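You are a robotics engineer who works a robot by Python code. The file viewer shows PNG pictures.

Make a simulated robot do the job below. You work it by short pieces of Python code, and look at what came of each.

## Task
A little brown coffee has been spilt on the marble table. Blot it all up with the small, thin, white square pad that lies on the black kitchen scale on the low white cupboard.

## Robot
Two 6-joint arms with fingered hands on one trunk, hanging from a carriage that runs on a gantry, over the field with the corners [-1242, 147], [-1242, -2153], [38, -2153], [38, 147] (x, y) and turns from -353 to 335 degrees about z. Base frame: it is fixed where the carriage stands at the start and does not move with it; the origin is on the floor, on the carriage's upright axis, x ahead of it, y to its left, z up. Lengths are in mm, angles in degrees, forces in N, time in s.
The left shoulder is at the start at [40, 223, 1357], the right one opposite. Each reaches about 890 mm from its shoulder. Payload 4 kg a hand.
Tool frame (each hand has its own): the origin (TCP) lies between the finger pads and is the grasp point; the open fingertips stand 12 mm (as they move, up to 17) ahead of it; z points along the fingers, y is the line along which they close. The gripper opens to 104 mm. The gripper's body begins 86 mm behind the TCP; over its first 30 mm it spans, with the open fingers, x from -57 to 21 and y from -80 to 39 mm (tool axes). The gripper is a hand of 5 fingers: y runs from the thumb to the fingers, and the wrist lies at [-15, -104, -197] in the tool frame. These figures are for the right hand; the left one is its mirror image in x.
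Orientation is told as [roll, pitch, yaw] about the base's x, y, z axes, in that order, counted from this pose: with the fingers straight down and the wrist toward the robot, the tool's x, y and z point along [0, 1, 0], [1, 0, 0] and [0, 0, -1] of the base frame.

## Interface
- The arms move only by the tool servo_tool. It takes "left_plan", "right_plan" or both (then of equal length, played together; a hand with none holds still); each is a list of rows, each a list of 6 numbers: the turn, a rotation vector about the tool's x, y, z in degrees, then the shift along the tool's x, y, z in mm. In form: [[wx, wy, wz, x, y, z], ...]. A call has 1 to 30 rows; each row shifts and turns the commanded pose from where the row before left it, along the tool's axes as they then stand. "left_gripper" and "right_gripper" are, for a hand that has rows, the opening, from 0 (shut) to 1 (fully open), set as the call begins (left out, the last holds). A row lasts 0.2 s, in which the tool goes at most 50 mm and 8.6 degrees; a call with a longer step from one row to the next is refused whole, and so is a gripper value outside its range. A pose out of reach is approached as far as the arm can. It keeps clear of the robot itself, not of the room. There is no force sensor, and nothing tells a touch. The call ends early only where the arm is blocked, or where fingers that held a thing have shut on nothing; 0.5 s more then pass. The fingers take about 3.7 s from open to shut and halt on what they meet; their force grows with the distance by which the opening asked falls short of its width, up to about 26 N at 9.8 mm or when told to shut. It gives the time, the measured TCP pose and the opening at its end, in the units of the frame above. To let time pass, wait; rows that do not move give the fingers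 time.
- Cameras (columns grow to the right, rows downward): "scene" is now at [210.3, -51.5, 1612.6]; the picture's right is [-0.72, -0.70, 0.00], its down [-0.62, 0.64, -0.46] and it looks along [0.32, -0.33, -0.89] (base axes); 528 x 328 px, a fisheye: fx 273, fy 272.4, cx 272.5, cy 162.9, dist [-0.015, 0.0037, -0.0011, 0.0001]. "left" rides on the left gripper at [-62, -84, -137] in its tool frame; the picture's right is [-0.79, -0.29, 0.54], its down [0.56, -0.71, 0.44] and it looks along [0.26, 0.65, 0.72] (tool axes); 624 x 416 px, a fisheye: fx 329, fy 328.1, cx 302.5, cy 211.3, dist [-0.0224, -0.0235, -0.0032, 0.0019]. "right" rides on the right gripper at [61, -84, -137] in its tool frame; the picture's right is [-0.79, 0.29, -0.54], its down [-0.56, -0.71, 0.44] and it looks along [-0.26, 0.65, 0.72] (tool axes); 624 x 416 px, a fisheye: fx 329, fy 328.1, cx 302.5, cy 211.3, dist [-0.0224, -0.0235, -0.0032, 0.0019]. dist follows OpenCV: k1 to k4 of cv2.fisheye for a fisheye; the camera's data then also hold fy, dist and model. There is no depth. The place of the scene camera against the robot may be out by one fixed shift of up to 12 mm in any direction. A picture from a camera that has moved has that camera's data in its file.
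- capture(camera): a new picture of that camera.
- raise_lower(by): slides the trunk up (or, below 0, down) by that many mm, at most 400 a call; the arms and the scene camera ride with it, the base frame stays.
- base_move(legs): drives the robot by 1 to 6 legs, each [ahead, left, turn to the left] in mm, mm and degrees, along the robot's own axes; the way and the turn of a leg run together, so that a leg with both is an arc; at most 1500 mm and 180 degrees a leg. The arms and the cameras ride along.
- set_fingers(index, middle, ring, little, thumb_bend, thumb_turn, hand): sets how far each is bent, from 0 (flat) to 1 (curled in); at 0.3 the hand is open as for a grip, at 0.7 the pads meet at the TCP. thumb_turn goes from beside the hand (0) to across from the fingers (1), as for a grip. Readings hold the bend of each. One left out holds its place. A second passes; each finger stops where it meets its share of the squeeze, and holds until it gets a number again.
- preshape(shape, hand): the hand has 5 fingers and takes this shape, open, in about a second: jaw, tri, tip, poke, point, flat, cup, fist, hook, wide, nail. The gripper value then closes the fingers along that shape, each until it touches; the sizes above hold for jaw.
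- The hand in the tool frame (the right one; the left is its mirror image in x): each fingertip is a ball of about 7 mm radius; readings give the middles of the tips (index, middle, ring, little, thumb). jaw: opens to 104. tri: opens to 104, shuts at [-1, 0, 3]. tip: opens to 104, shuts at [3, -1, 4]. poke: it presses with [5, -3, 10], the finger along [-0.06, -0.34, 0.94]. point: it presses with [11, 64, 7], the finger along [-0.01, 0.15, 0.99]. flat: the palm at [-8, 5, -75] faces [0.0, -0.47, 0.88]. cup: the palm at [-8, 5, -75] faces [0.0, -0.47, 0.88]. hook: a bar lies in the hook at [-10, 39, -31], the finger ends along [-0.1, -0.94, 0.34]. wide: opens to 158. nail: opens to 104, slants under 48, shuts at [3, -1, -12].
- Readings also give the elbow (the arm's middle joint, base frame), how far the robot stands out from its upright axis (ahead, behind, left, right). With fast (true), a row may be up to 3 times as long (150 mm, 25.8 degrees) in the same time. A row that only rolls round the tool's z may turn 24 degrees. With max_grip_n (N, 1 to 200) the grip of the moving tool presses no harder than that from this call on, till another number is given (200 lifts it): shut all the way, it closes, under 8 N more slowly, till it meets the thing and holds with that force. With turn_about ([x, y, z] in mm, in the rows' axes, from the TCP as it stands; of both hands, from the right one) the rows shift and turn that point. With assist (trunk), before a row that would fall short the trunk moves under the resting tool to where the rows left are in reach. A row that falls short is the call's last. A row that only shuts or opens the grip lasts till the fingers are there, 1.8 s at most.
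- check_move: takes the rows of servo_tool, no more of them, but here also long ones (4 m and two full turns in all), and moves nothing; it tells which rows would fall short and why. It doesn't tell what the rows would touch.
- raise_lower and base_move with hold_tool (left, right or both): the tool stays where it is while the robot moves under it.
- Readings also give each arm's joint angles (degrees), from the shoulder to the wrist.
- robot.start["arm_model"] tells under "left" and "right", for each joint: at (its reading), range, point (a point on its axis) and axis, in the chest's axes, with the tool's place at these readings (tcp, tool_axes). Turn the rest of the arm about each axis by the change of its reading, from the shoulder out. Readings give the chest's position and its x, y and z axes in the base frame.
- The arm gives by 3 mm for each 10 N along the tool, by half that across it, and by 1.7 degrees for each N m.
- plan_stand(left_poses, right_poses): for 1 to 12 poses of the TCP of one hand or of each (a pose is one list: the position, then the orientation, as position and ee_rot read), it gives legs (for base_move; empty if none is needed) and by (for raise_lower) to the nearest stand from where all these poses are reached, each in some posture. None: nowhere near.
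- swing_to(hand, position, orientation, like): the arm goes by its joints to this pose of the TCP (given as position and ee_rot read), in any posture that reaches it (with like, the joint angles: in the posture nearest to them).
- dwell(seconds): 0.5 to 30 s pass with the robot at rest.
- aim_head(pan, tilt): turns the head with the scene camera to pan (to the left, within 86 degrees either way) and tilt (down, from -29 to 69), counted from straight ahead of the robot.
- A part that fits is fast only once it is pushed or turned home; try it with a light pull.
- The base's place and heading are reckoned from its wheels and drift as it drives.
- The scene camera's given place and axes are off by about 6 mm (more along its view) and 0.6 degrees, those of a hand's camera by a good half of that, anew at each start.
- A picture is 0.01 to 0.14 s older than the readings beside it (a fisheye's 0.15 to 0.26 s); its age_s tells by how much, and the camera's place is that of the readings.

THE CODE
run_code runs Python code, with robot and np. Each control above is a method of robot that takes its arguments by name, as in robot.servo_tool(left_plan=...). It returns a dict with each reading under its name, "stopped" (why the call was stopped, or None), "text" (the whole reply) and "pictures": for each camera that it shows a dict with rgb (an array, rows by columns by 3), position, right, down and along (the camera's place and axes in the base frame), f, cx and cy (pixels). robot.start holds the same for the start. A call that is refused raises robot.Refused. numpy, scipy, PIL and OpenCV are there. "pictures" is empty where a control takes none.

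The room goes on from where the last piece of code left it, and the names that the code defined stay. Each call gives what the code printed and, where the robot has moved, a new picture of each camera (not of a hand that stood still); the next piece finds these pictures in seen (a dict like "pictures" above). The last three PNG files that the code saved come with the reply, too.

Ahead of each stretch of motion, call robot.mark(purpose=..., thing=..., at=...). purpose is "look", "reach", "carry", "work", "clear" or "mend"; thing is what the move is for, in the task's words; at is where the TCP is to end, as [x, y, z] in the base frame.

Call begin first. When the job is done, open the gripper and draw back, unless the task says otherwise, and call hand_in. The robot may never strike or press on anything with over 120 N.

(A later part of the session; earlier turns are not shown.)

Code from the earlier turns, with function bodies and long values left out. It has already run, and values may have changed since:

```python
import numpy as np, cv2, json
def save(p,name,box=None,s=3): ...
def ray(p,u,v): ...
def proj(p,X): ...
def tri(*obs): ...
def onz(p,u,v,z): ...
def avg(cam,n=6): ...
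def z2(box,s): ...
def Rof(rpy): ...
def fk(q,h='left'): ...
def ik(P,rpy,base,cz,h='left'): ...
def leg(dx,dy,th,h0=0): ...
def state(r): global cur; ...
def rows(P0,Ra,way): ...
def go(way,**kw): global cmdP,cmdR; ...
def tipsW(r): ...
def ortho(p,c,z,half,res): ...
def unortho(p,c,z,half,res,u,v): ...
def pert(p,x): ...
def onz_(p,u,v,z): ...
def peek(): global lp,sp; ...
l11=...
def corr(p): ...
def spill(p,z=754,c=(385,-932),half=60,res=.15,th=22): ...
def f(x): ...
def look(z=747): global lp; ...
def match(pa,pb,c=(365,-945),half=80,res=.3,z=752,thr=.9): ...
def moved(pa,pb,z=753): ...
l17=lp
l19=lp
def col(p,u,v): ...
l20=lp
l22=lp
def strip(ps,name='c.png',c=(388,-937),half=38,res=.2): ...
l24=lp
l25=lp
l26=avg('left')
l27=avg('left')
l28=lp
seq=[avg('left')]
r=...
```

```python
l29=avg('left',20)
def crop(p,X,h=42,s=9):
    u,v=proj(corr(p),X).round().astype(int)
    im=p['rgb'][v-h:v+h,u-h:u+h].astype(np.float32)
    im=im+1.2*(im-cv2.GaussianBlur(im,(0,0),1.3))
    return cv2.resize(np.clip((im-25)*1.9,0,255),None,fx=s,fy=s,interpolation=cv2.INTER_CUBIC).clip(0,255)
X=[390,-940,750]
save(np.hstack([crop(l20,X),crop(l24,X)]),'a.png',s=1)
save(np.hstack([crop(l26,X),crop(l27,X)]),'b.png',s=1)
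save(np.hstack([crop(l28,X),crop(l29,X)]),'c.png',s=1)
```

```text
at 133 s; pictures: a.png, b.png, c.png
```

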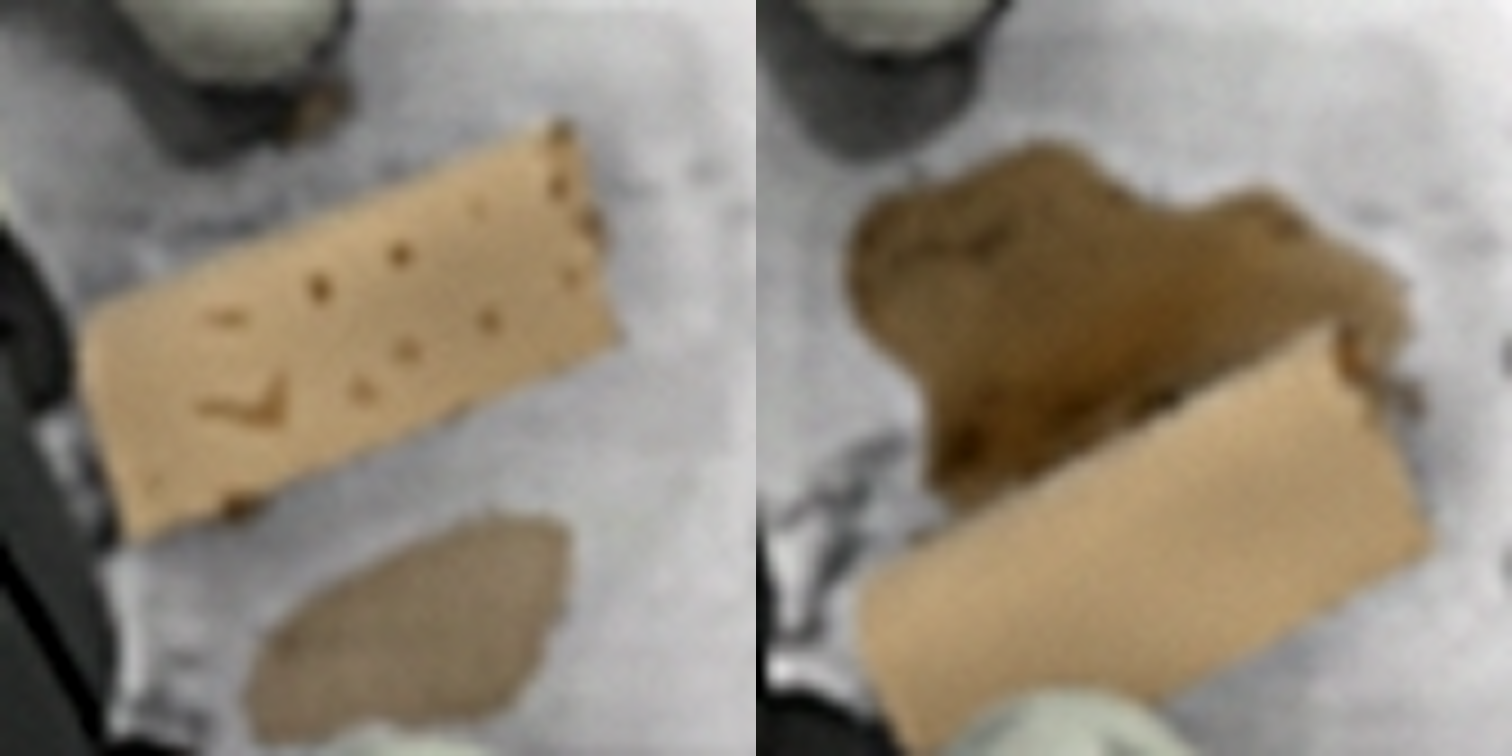

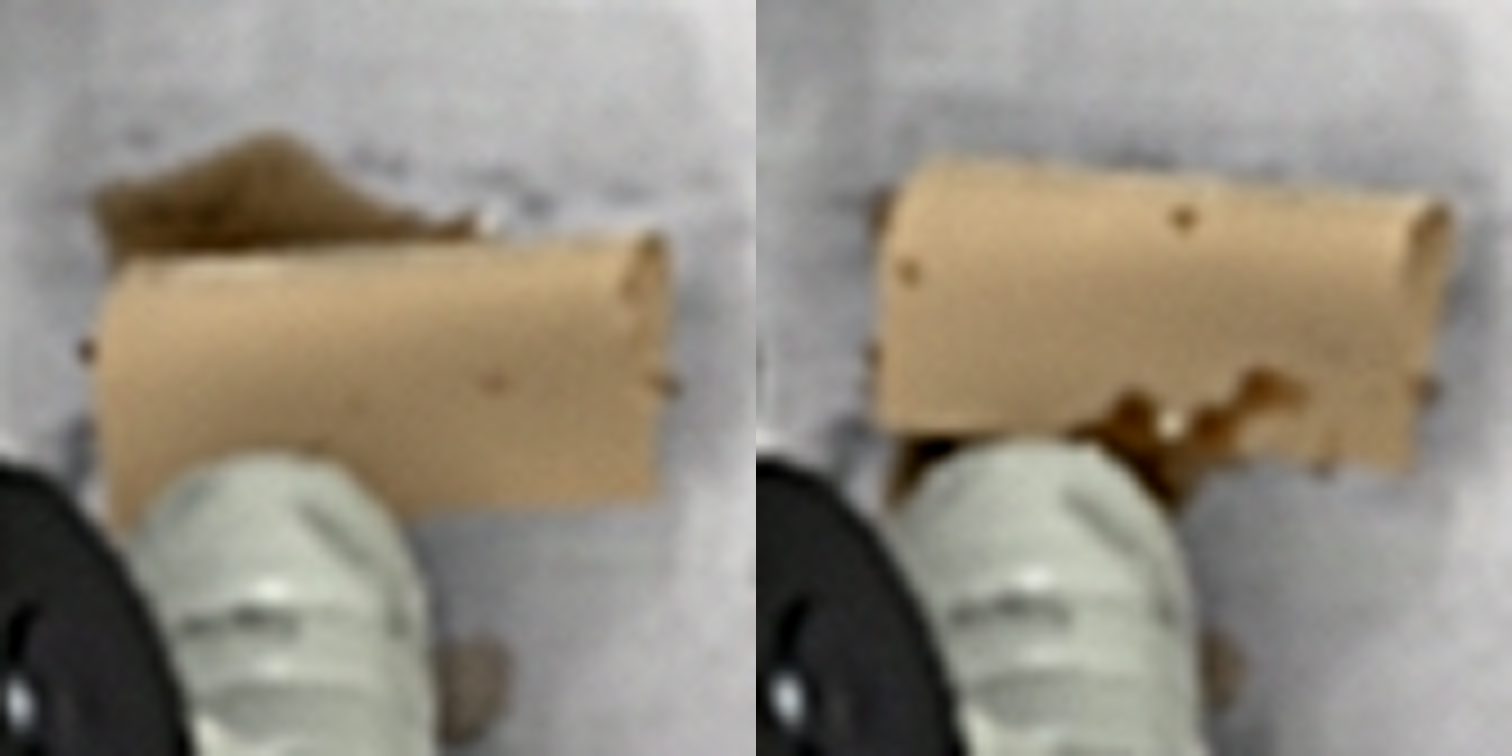

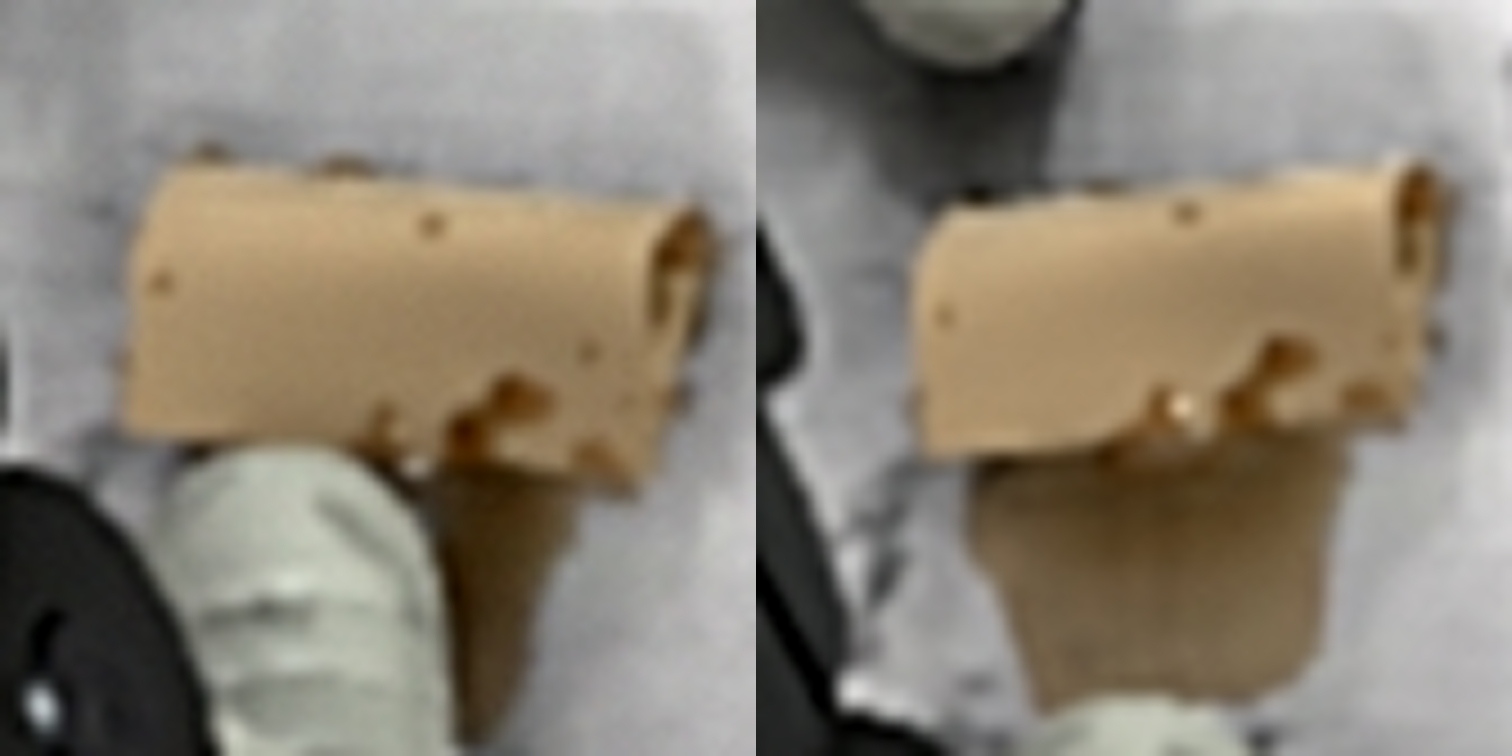

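```python
seq29=seq
r=robot.dwell(seconds=30);l30=avg('left',20)
def od(p,box=(372,404,-936,-918)):
    res=.25;c=(388,-937);half=30
    o=ortho(corr(p),c,750,half,res);i,j=np.mgrid[0:o.shape[0],0:o.shape[1]]
    x=c[0]+half-(i+.5)*res;y=c[1]+half-(j+.5)*res
    d=np.log(o[...,0]/o[...,2]);d-=np.median(d[x<365])
    m=(x>box[0])&(x<box[1])&(y>box[2])&(y<box[3])
    return round(float(d[m].sum()*res*res),1),[round(float(d[(abs(x-385)<3)&(abs(y-yy)<1)].mean()),3) for yy in (-925,-929,-933,-945)]
for p in seq29+[l29,l30]: print(od(p))
print('orig',od(l11,(360,418,-967,-907)),'l20',od(l20,(372,394,-936,-918)))
for n,p,uv in [('17',l17,(309,276)),('19',l19,(309,276)),('20',l20,(312,262)),('22',l22,(300,248)),('24',l24,(318,294)),('26',l26,(318,300)),('30',l30,(305,265))]:
    c_=col(p,*uv);ref=col(p,400,200);print(n,(c_/ref/(c_[0]/ref[0])).round(3))
save(np.hstack([crop(l29,X),crop(l30,X)]),'c.png',s=1)
```

```text
(136.3, [0.327, 0.451, 0.521, 0.345])
(131.5, [0.313, 0.424, 0.505, 0.342])
(132.3, [0.312, 0.429, 0.511, 0.344])
(132.2, [0.315, 0.428, 0.509, 0.343])
(132.0, [0.315, 0.424, 0.508, 0.342])
(131.8, [0.313, 0.426, 0.508, 0.343])
orig (1476.3, [1.236, 1.332, 1.375, 1.337]) l20 (50.1, [0.248, 0.221, 0.022, 0.358])
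17 [1.    0.887 0.716]
19 [1.    0.887 0.716]
20 [1.    0.879 0.707]
22 [1.    0.886 0.711]
24 [1.    0.878 0.701]
26 [1.    0.879 0.709]
30 [1.    0.873 0.706]
at 163 s; pictures: scene, c.png
```

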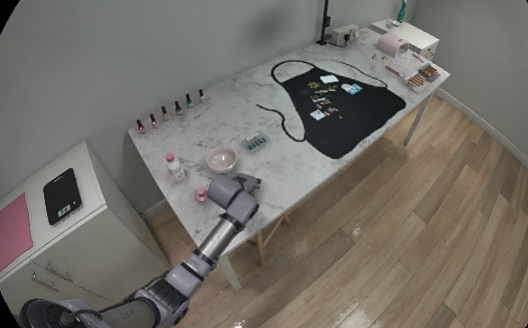

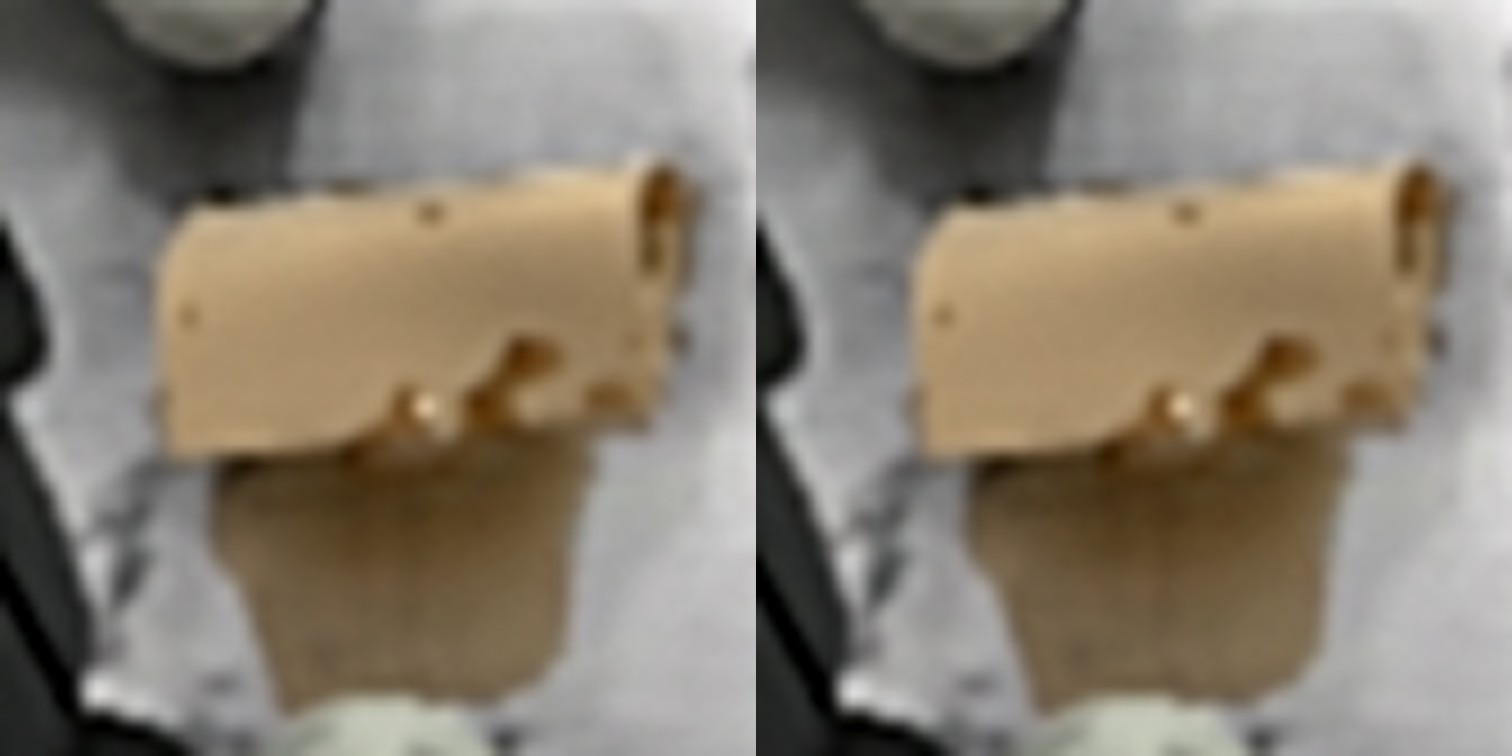

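```python
robot.mark(purpose='work',thing='spilt coffee',at=[383.5,-918,747])
r=go([([391,-931,757],[0,2,-60],2),([383.5,-918,757],[0,5,-60],2),([383.5,-918,747],[0,5,-60],4)])
seq=[l30,avg('left')]
for s_ in (1.5,3):
    r=robot.dwell(seconds=s_);seq.append(avg('left'))
state(r);look(750);l31=lp
strip(seq,half=30,res=.15)
for p in seq: print(od(p))
```

```text
t 165.4 stop None pos [383.8, -918.9, 747.1] rot [-0.2, 4.6, -59.8] w 42.9 
 tips [[-9.0, 28.5, -12.2], [9.9, -2.7, -47.5], [25.9, -7.3, -56.5], [41.7, -9.9, -61.7], [-0.6, -29.6, -14.5]] bend [0.63, 0.93, 0.95, 0.96, 0.41, 1.0] 
 q [14.9, 10.0, 0.0, 80.3, 2.1, -63.9, 14.6] chest [-117.5, -484.5, 1264.7]
t 169.9 stop None pos [383.5, -919.8, 748.3] rot [-0.2, 4.6, -59.7] w 42.2 
 tips [[-9.4, 28.4, -12.4], [9.9, -2.7, -47.5], [25.9, -7.3, -56.5], [41.7, -9.9, -61.7], [0.5, -28.8, -12.4]] bend [0.63, 0.93, 0.95, 0.96, 0.4, 1.0] 
 q [14.9, 10.0, 0.0, 80.5, 2.1, -63.9, 14.6] chest [-117.4, -484.5, 1264.7]
area 677 centre [ 386.5 -938.1] [ 371.3 -954.4] [ 407.2 -919.8]
(131.8, [0.313, 0.426, 0.508, 0.343])
(131.7, [0.299, 0.407, 0.456, 0.325])
(137.3, [0.315, 0.435, 0.517, 0.323])
(138.0, [0.319, 0.438, 0.516, 0.322])
at 170 s; pictures: scene, left, a.png, b.png, c.png
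```

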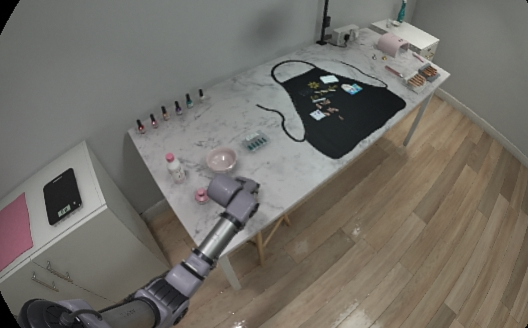

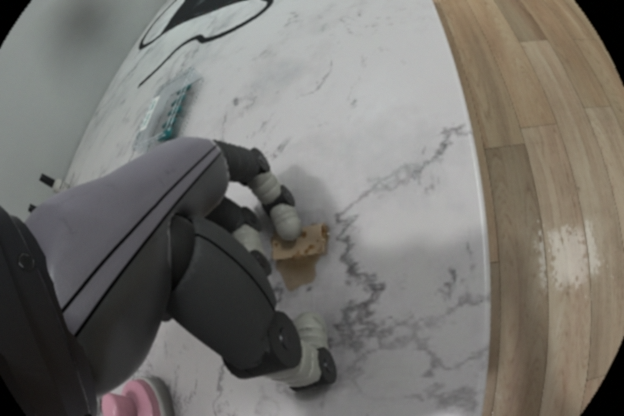

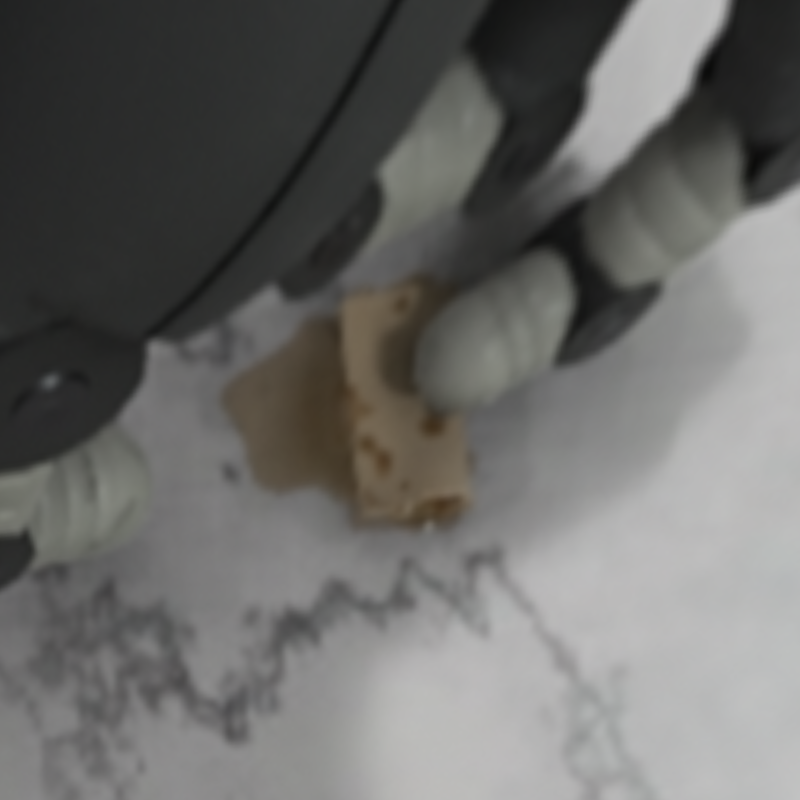

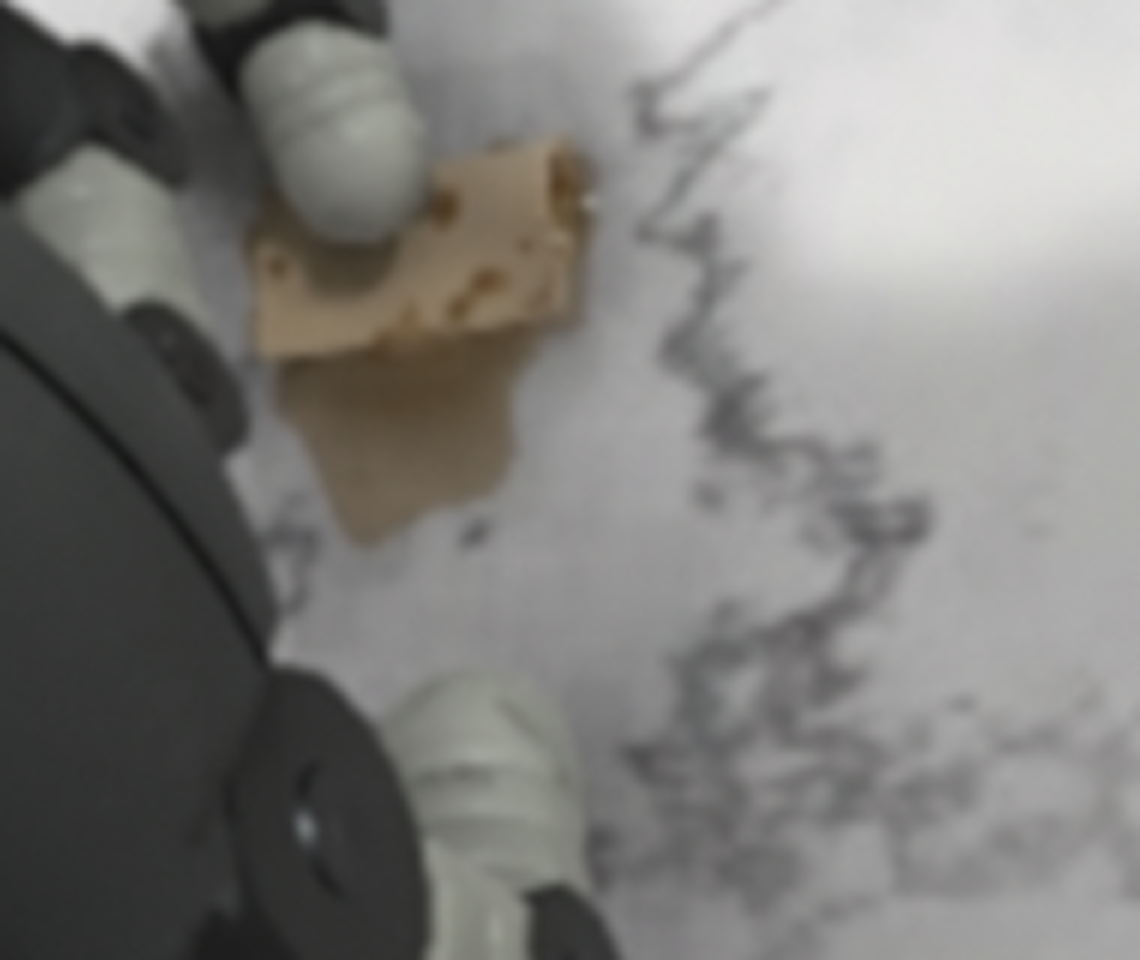

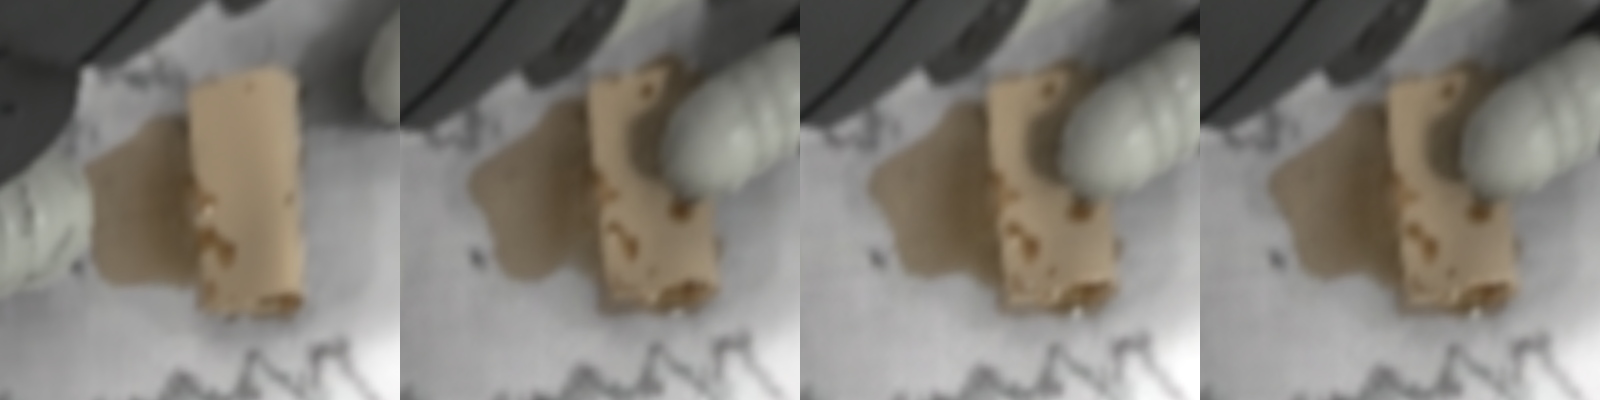

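```python
robot.mark(purpose='work',thing='spilt coffee',at=[381.5,-900,747])
r=go([([381.5,-900,747],[0,5,-60],8)])
seq=[l31,avg('left')]
for s_ in (1.5,3):
    r=robot.dwell(seconds=s_);seq.append(avg('left'))
state(r);look(750);l32=lp
strip(seq,half=30,res=.15)
```

```text
t 171.9 stop None pos [380.7, -899.9, 748.6] rot [-0.2, 4.6, -59.7] w 42.1 
 tips [[-8.4, 28.1, -10.6], [9.9, -2.7, -47.5], [25.9, -7.3, -56.5], [41.7, -9.9, -61.7], [0.5, -28.8, -12.4]] bend [0.63, 0.93, 0.95, 0.96, 0.4, 1.0] 
 q [11.5, 11.1, 0.0, 84.8, 3.0, -64.9, 15.2] chest [-117.3, -484.7, 1264.7]
t 176.4 stop None pos [380.9, -899.5, 748.4] rot [-0.2, 4.6, -59.7] w 43.1 
 tips [[-8.6, 29.4, -11.4], [9.9, -2.7, -47.5], [25.9, -7.3, -56.5], [41.7, -9.9, -61.7], [-0.5, -29.1, -12.6]] bend [0.62, 0.93, 0.95, 0.96, 0.4, 1.0] 
 q [11.5, 11.1, 0.0, 84.7, 3.0, -64.9, 15.2] chest [-117.5, -484.5, 1264.6]
area 512 centre [ 382.9 -930.4] [ 369.2 -951.4] [ 403.6 -915.9]
at 176 s; pictures: scene, left, a.png, b.png, c.png
```

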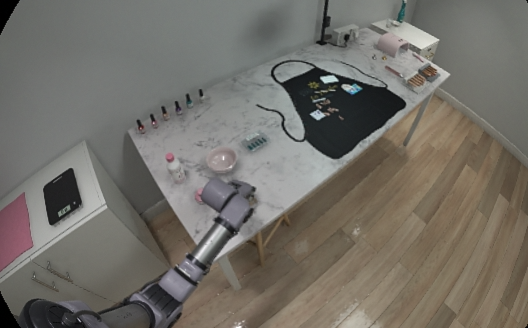

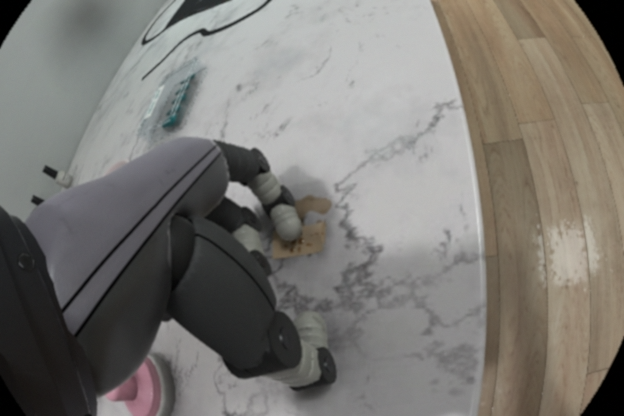

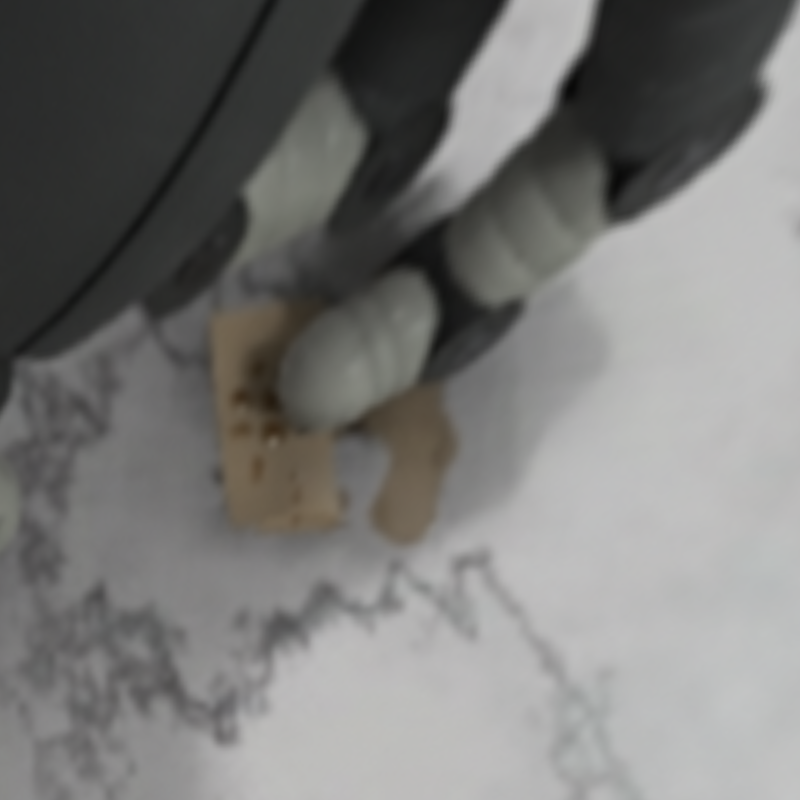

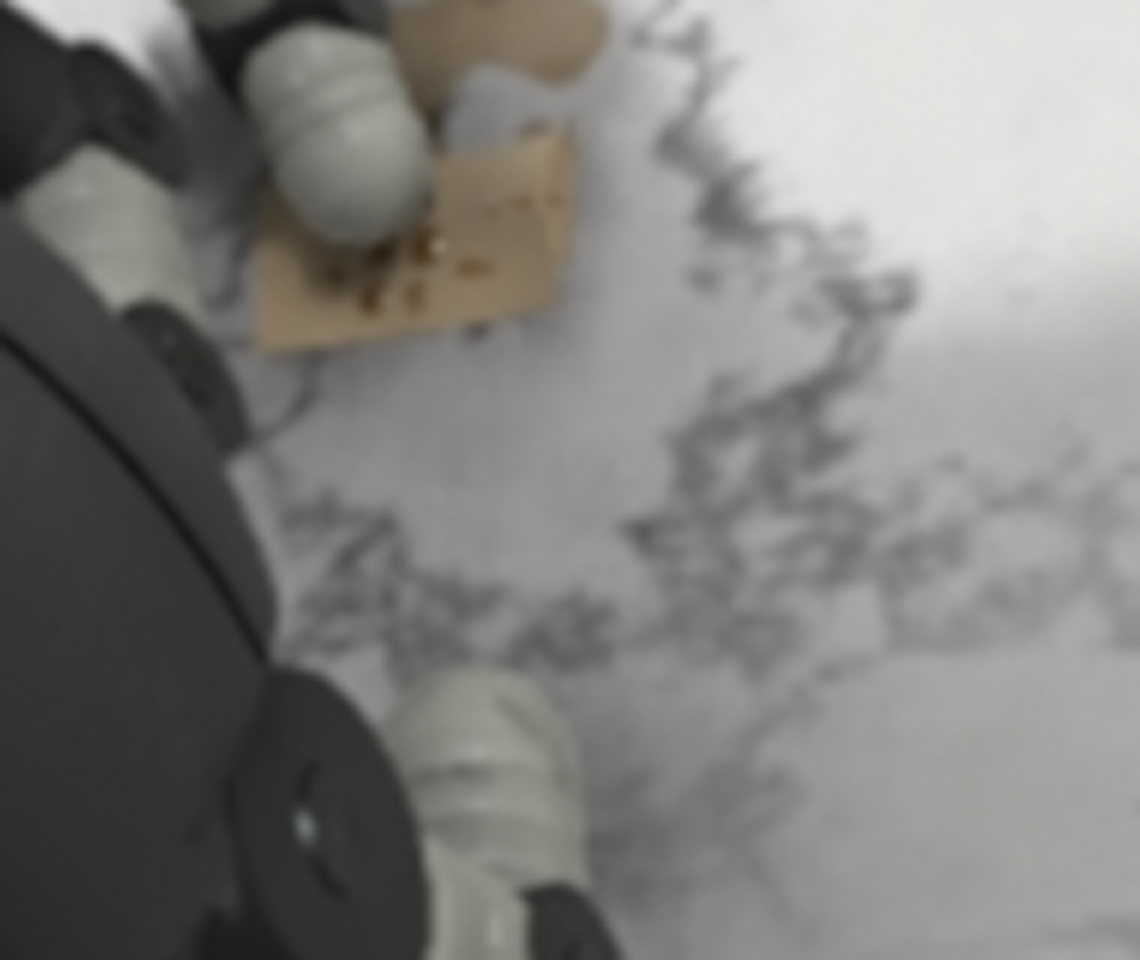

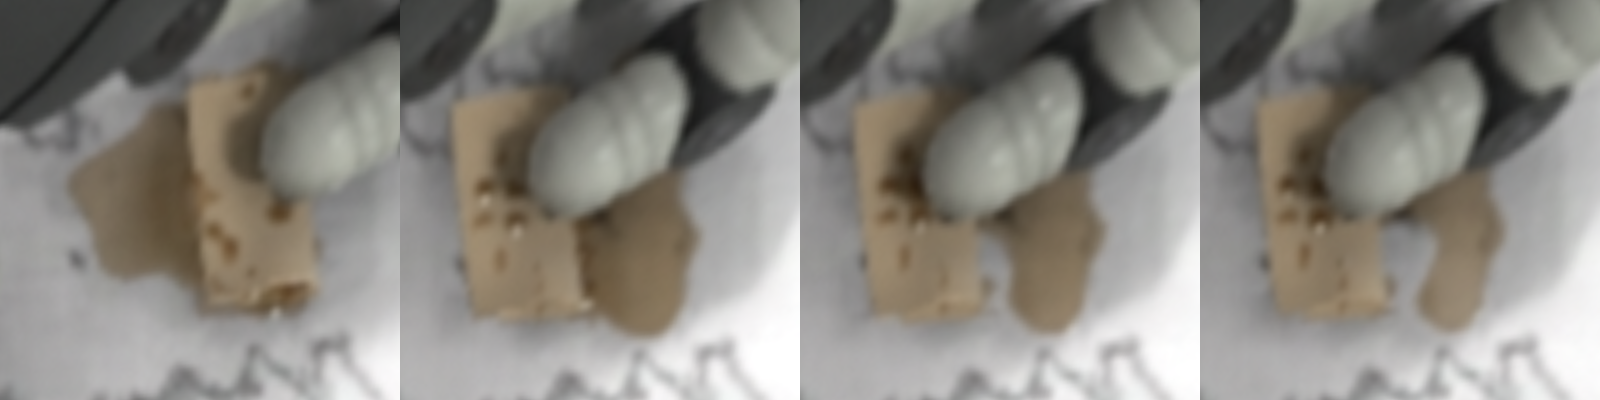

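```python
seq=[l32]
for s_ in (3,5,8):
    r=robot.dwell(seconds=s_);seq.append(avg('left'))
state(r);look(750);l33=lp
strip(seq,half=30,res=.15)
save(np.hstack([crop(l32,[388,-935,750]),crop(l33,[388,-935,750])]),'b.png',s=1)
```

```text
t 192.4 stop None pos [381.0, -899.7, 748.8] rot [-0.2, 4.6, -59.7] w 41.9 
 tips [[-8.3, 28.0, -11.6], [9.9, -2.7, -47.5], [25.9, -7.3, -56.5], [41.7, -9.9, -61.7], [-1.7, -29.1, -13.6]] bend [0.63, 0.93, 0.95, 0.96, 0.4, 1.0] 
 q [11.5, 11.1, 0.0, 84.8, 3.0, -64.9, 15.2] chest [-117.4, -484.5, 1264.7]
area 429 centre [ 384.3 -926.5] [ 370.1 -949.8] [ 403.9 -915.9]
at 192 s; pictures: scene, a.png, c.png, b.png
```

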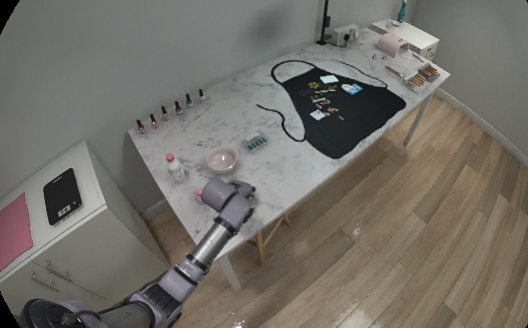

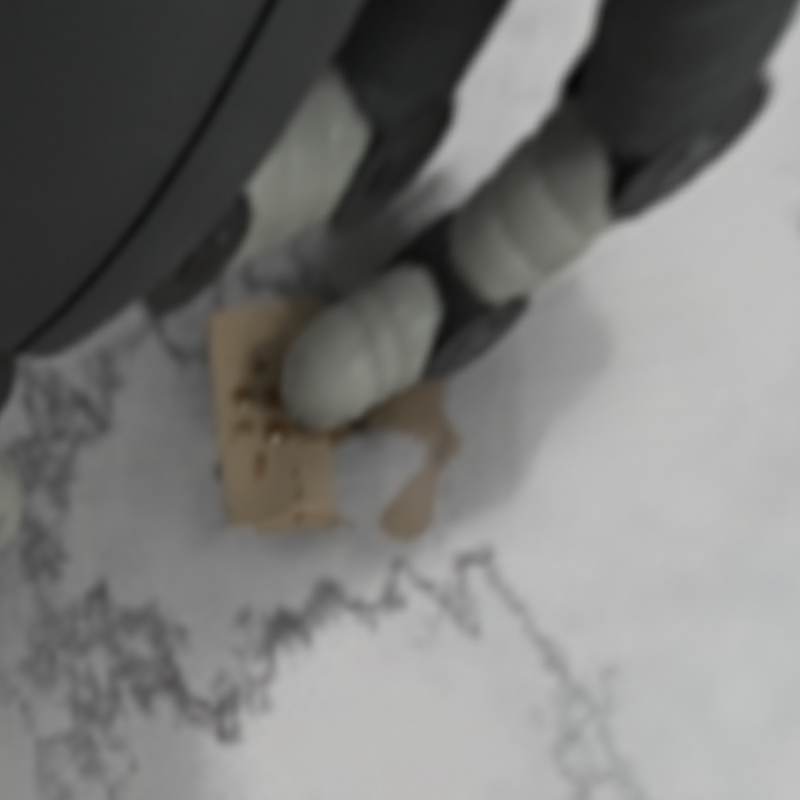

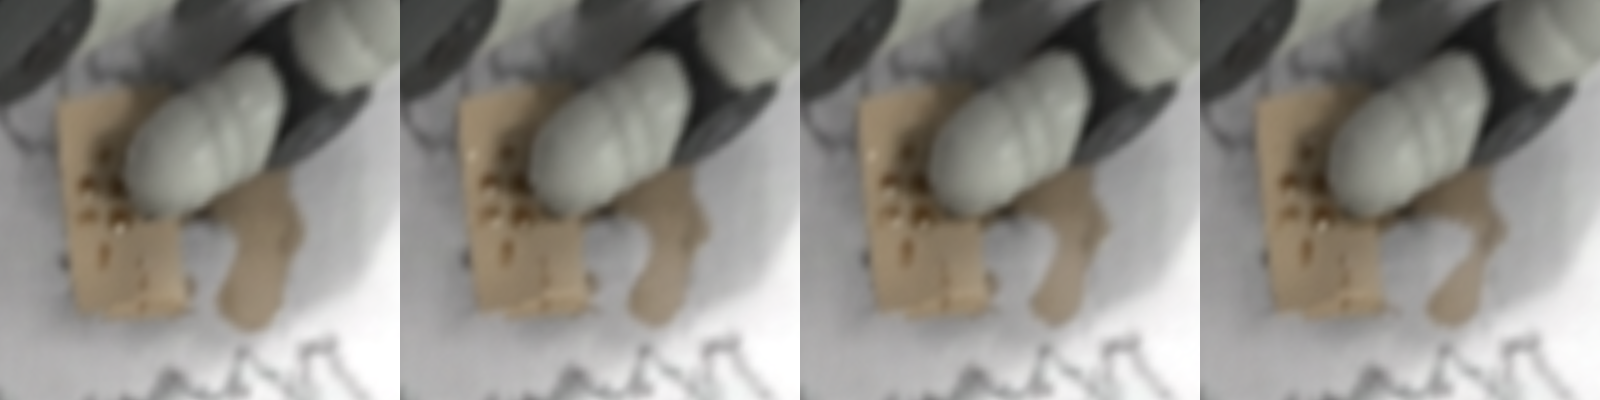

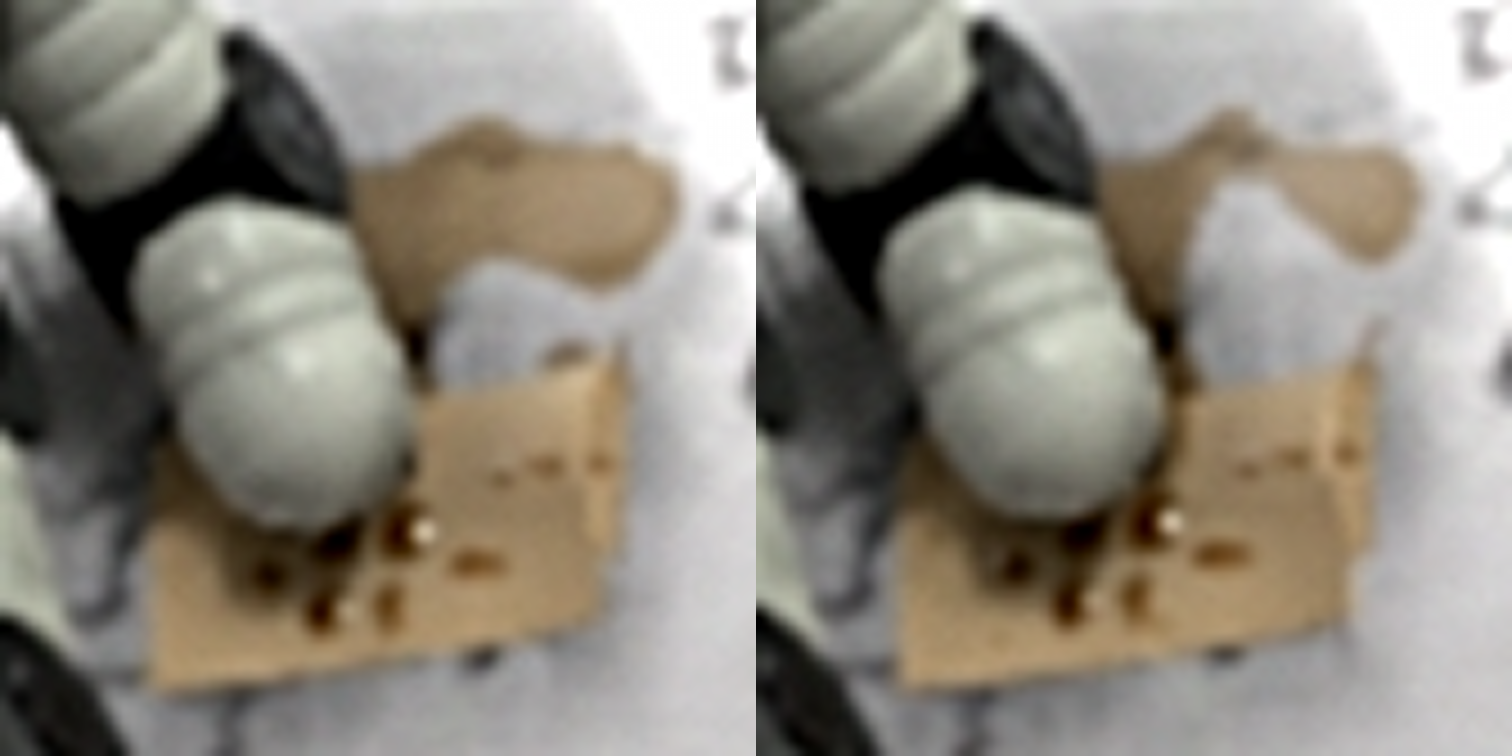

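```python
robot.mark(purpose='work',thing='spilt coffee',at=[383,-917,747])
seq=[l33]
r=go([([382,-908.5,747],[0,5,-60],25)]);seq.append(avg('left'))
r=go([([383,-917,747],[0,5,-60],25)]);seq.append(avg('left'))
r=robot.dwell(seconds=5)
look(750);l34=lp;seq.append(lp)
strip(seq,half=30,res=.15)
save(np.hstack([crop(seq[2],[388,-935,750]),crop(l34,[388,-935,750])]),'b.png',s=1)
```

```text
t 197.6 stop None pos [381.1, -909.9, 748.3] rot [-0.2, 4.3, -59.7] w 43.0 
 tips [[-8.9, 29.0, -12.1], [9.9, -2.7, -47.5], [25.9, -7.3, -56.5], [41.7, -9.9, -61.7], [-1.7, -29.1, -13.6]] bend [0.62, 0.93, 0.95, 0.96, 0.4, 1.0] 
 q [12.9, 10.3, 0.0, 82.9, 2.3, -64.2, 15.0] chest [-117.3, -484.5, 1264.7]
t 202.7 stop None pos [382.3, -917.2, 746.9] rot [-0.2, 4.3, -59.7] w 43.0 
 tips [[-8.9, 29.0, -12.1], [9.9, -2.7, -47.5], [25.9, -7.3, -56.5], [41.7, -9.9, -61.7], [-0.1, -29.2, -12.6]] bend [0.62, 0.93, 0.95, 0.96, 0.4, 1.0] 
 q [14.3, 10.1, 0.0, 81.1, 2.1, -63.8, 14.8] chest [-117.3, -484.6, 1264.7]
area 682 centre [ 385.7 -933.4] [ 371.  -949.5] [ 404.9 -916.3]
at 208 s; pictures: scene, left, a.png, c.png, b.png
```

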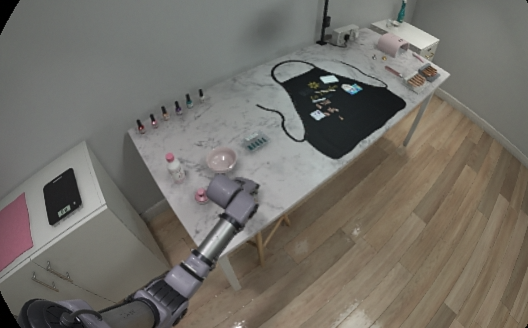

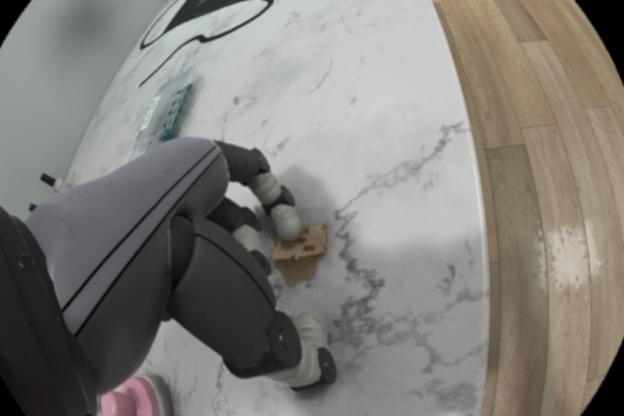

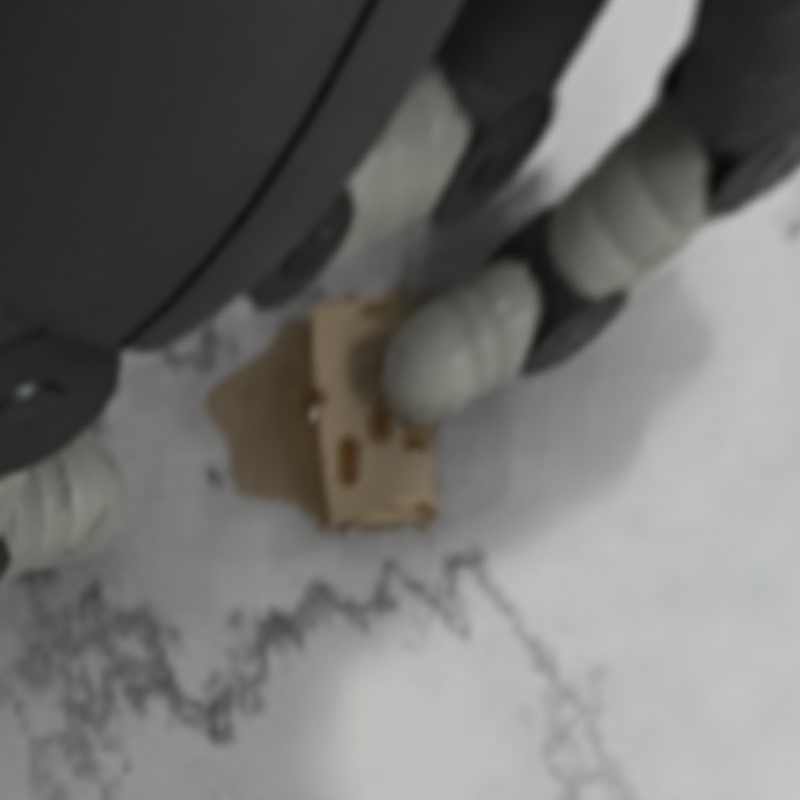

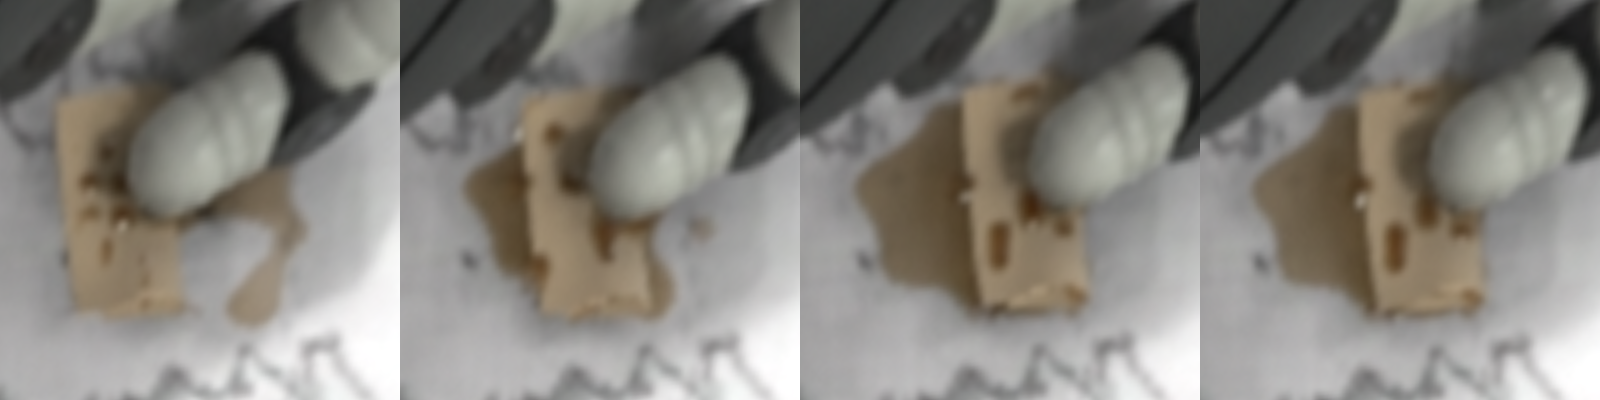

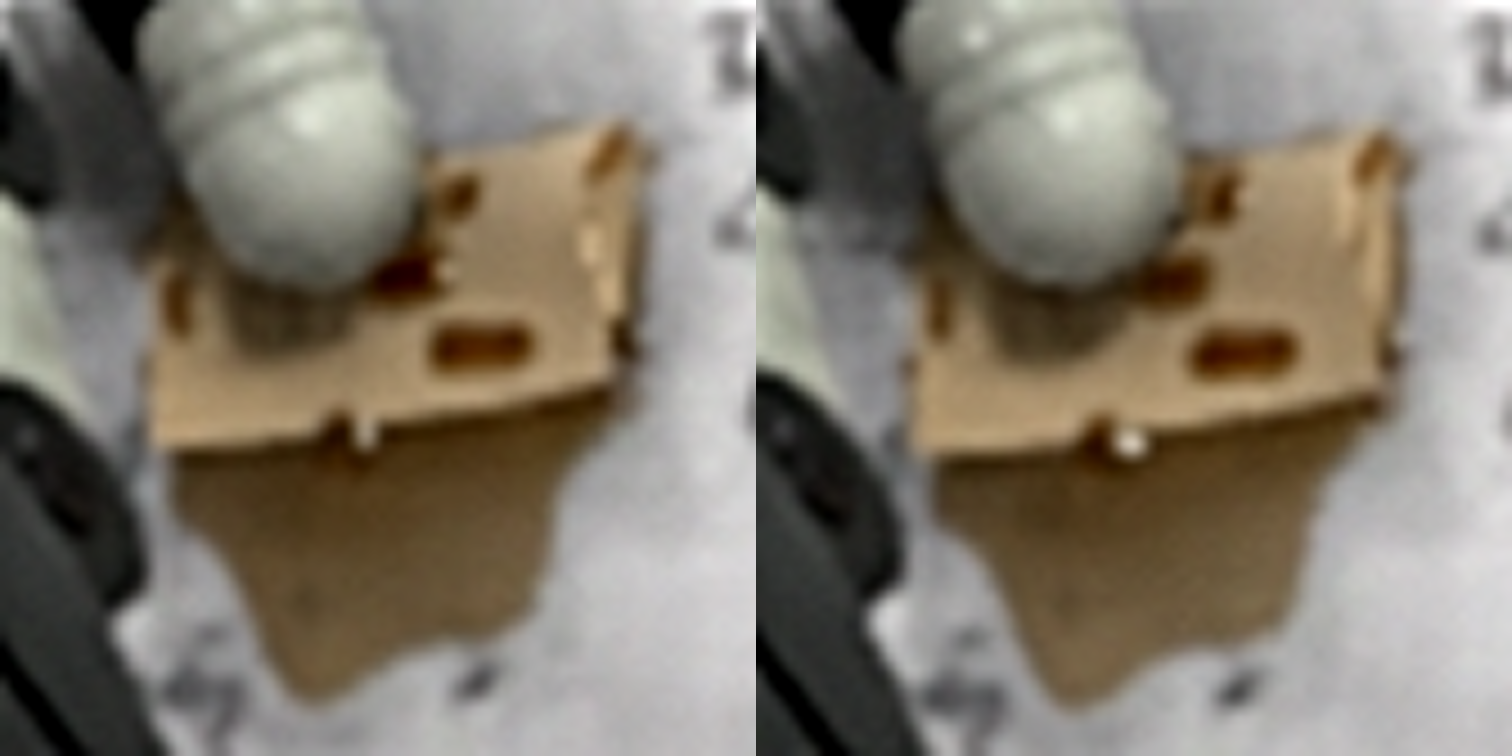

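```python
def od2(p,box):
    res=.25;c=(388,-937);half=36
    o=ortho(corr(p),c,750,half,res);i,j=np.mgrid[0:o.shape[0],0:o.shape[1]]
    x=c[0]+half-(i+.5)*res;y=c[1]+half-(j+.5)*res
    d=np.log(o[...,0]/o[...,2]);d-=np.median(d[x<362])
    m=(x>box[0])&(x<box[1])&(y>box[2])&(y<box[3])&(d>.12)
    return round(float(d[m].sum()*res*res),1),round(m.sum()*res*res),[round(float(d[(abs(x-386)<3)&(abs(y-yy)<1)].mean()),3) for yy in (-922,-925,-928)]
print(od2(l30,(368,406,-932,-914)),od2(l31,(368,406,-932,-914)),od2(l34,(368,406,-930,-914)))
robot.mark(purpose='work',thing='spilt coffee',at=[390,-933,750])
r=go([([383,-917,754],[0,5,-60],3),([389,-930,754],[0,1,-68],3),([390,-933,750],[0,0,-72],2)])
seq=[l34,avg('left')]
for s_ in (3,8):
    r=robot.dwell(seconds=s_);seq.append(avg('left'))
look(750);l35=lp
strip(seq,half=30,res=.15)
for p in seq: print(od2(p,(368,406,-930,-914)))
```

```text
(80.5, 249, [0.257, 0.314, 0.39]) (84.8, 262, [0.278, 0.317, 0.397]) (111.9, 294, [0.369, 0.441, 0.535])
t 209.8 stop None pos [389.2, -933.8, 747.6] rot [-0.1, -0.1, -71.9] w 42.2 
 tips [[-8.2, 28.3, -12.6], [9.9, -2.7, -47.5], [25.9, -7.3, -56.5], [41.7, -9.9, -61.7], [-0.1, -29.2, -12.6]] bend [0.63, 0.93, 0.95, 0.96, 0.4, 1.0] 
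 q [14.9, 12.7, 0.0, 79.7, 12.2, -57.7, 0.4] chest [-117.6, -484.4, 1264.7]
area 871 centre [ 388.1 -937.5] [ 370.9 -951.6] [ 407.3 -918.9]
(111.9, 294, [0.369, 0.441, 0.535])
(74.6, 238, [0.319, 0.34, 0.381])
(83.3, 261, [0.317, 0.347, 0.392])
(84.1, 261, [0.324, 0.348, 0.395])
at 221 s; pictures: scene, left, a.png, b.png, c.png
```

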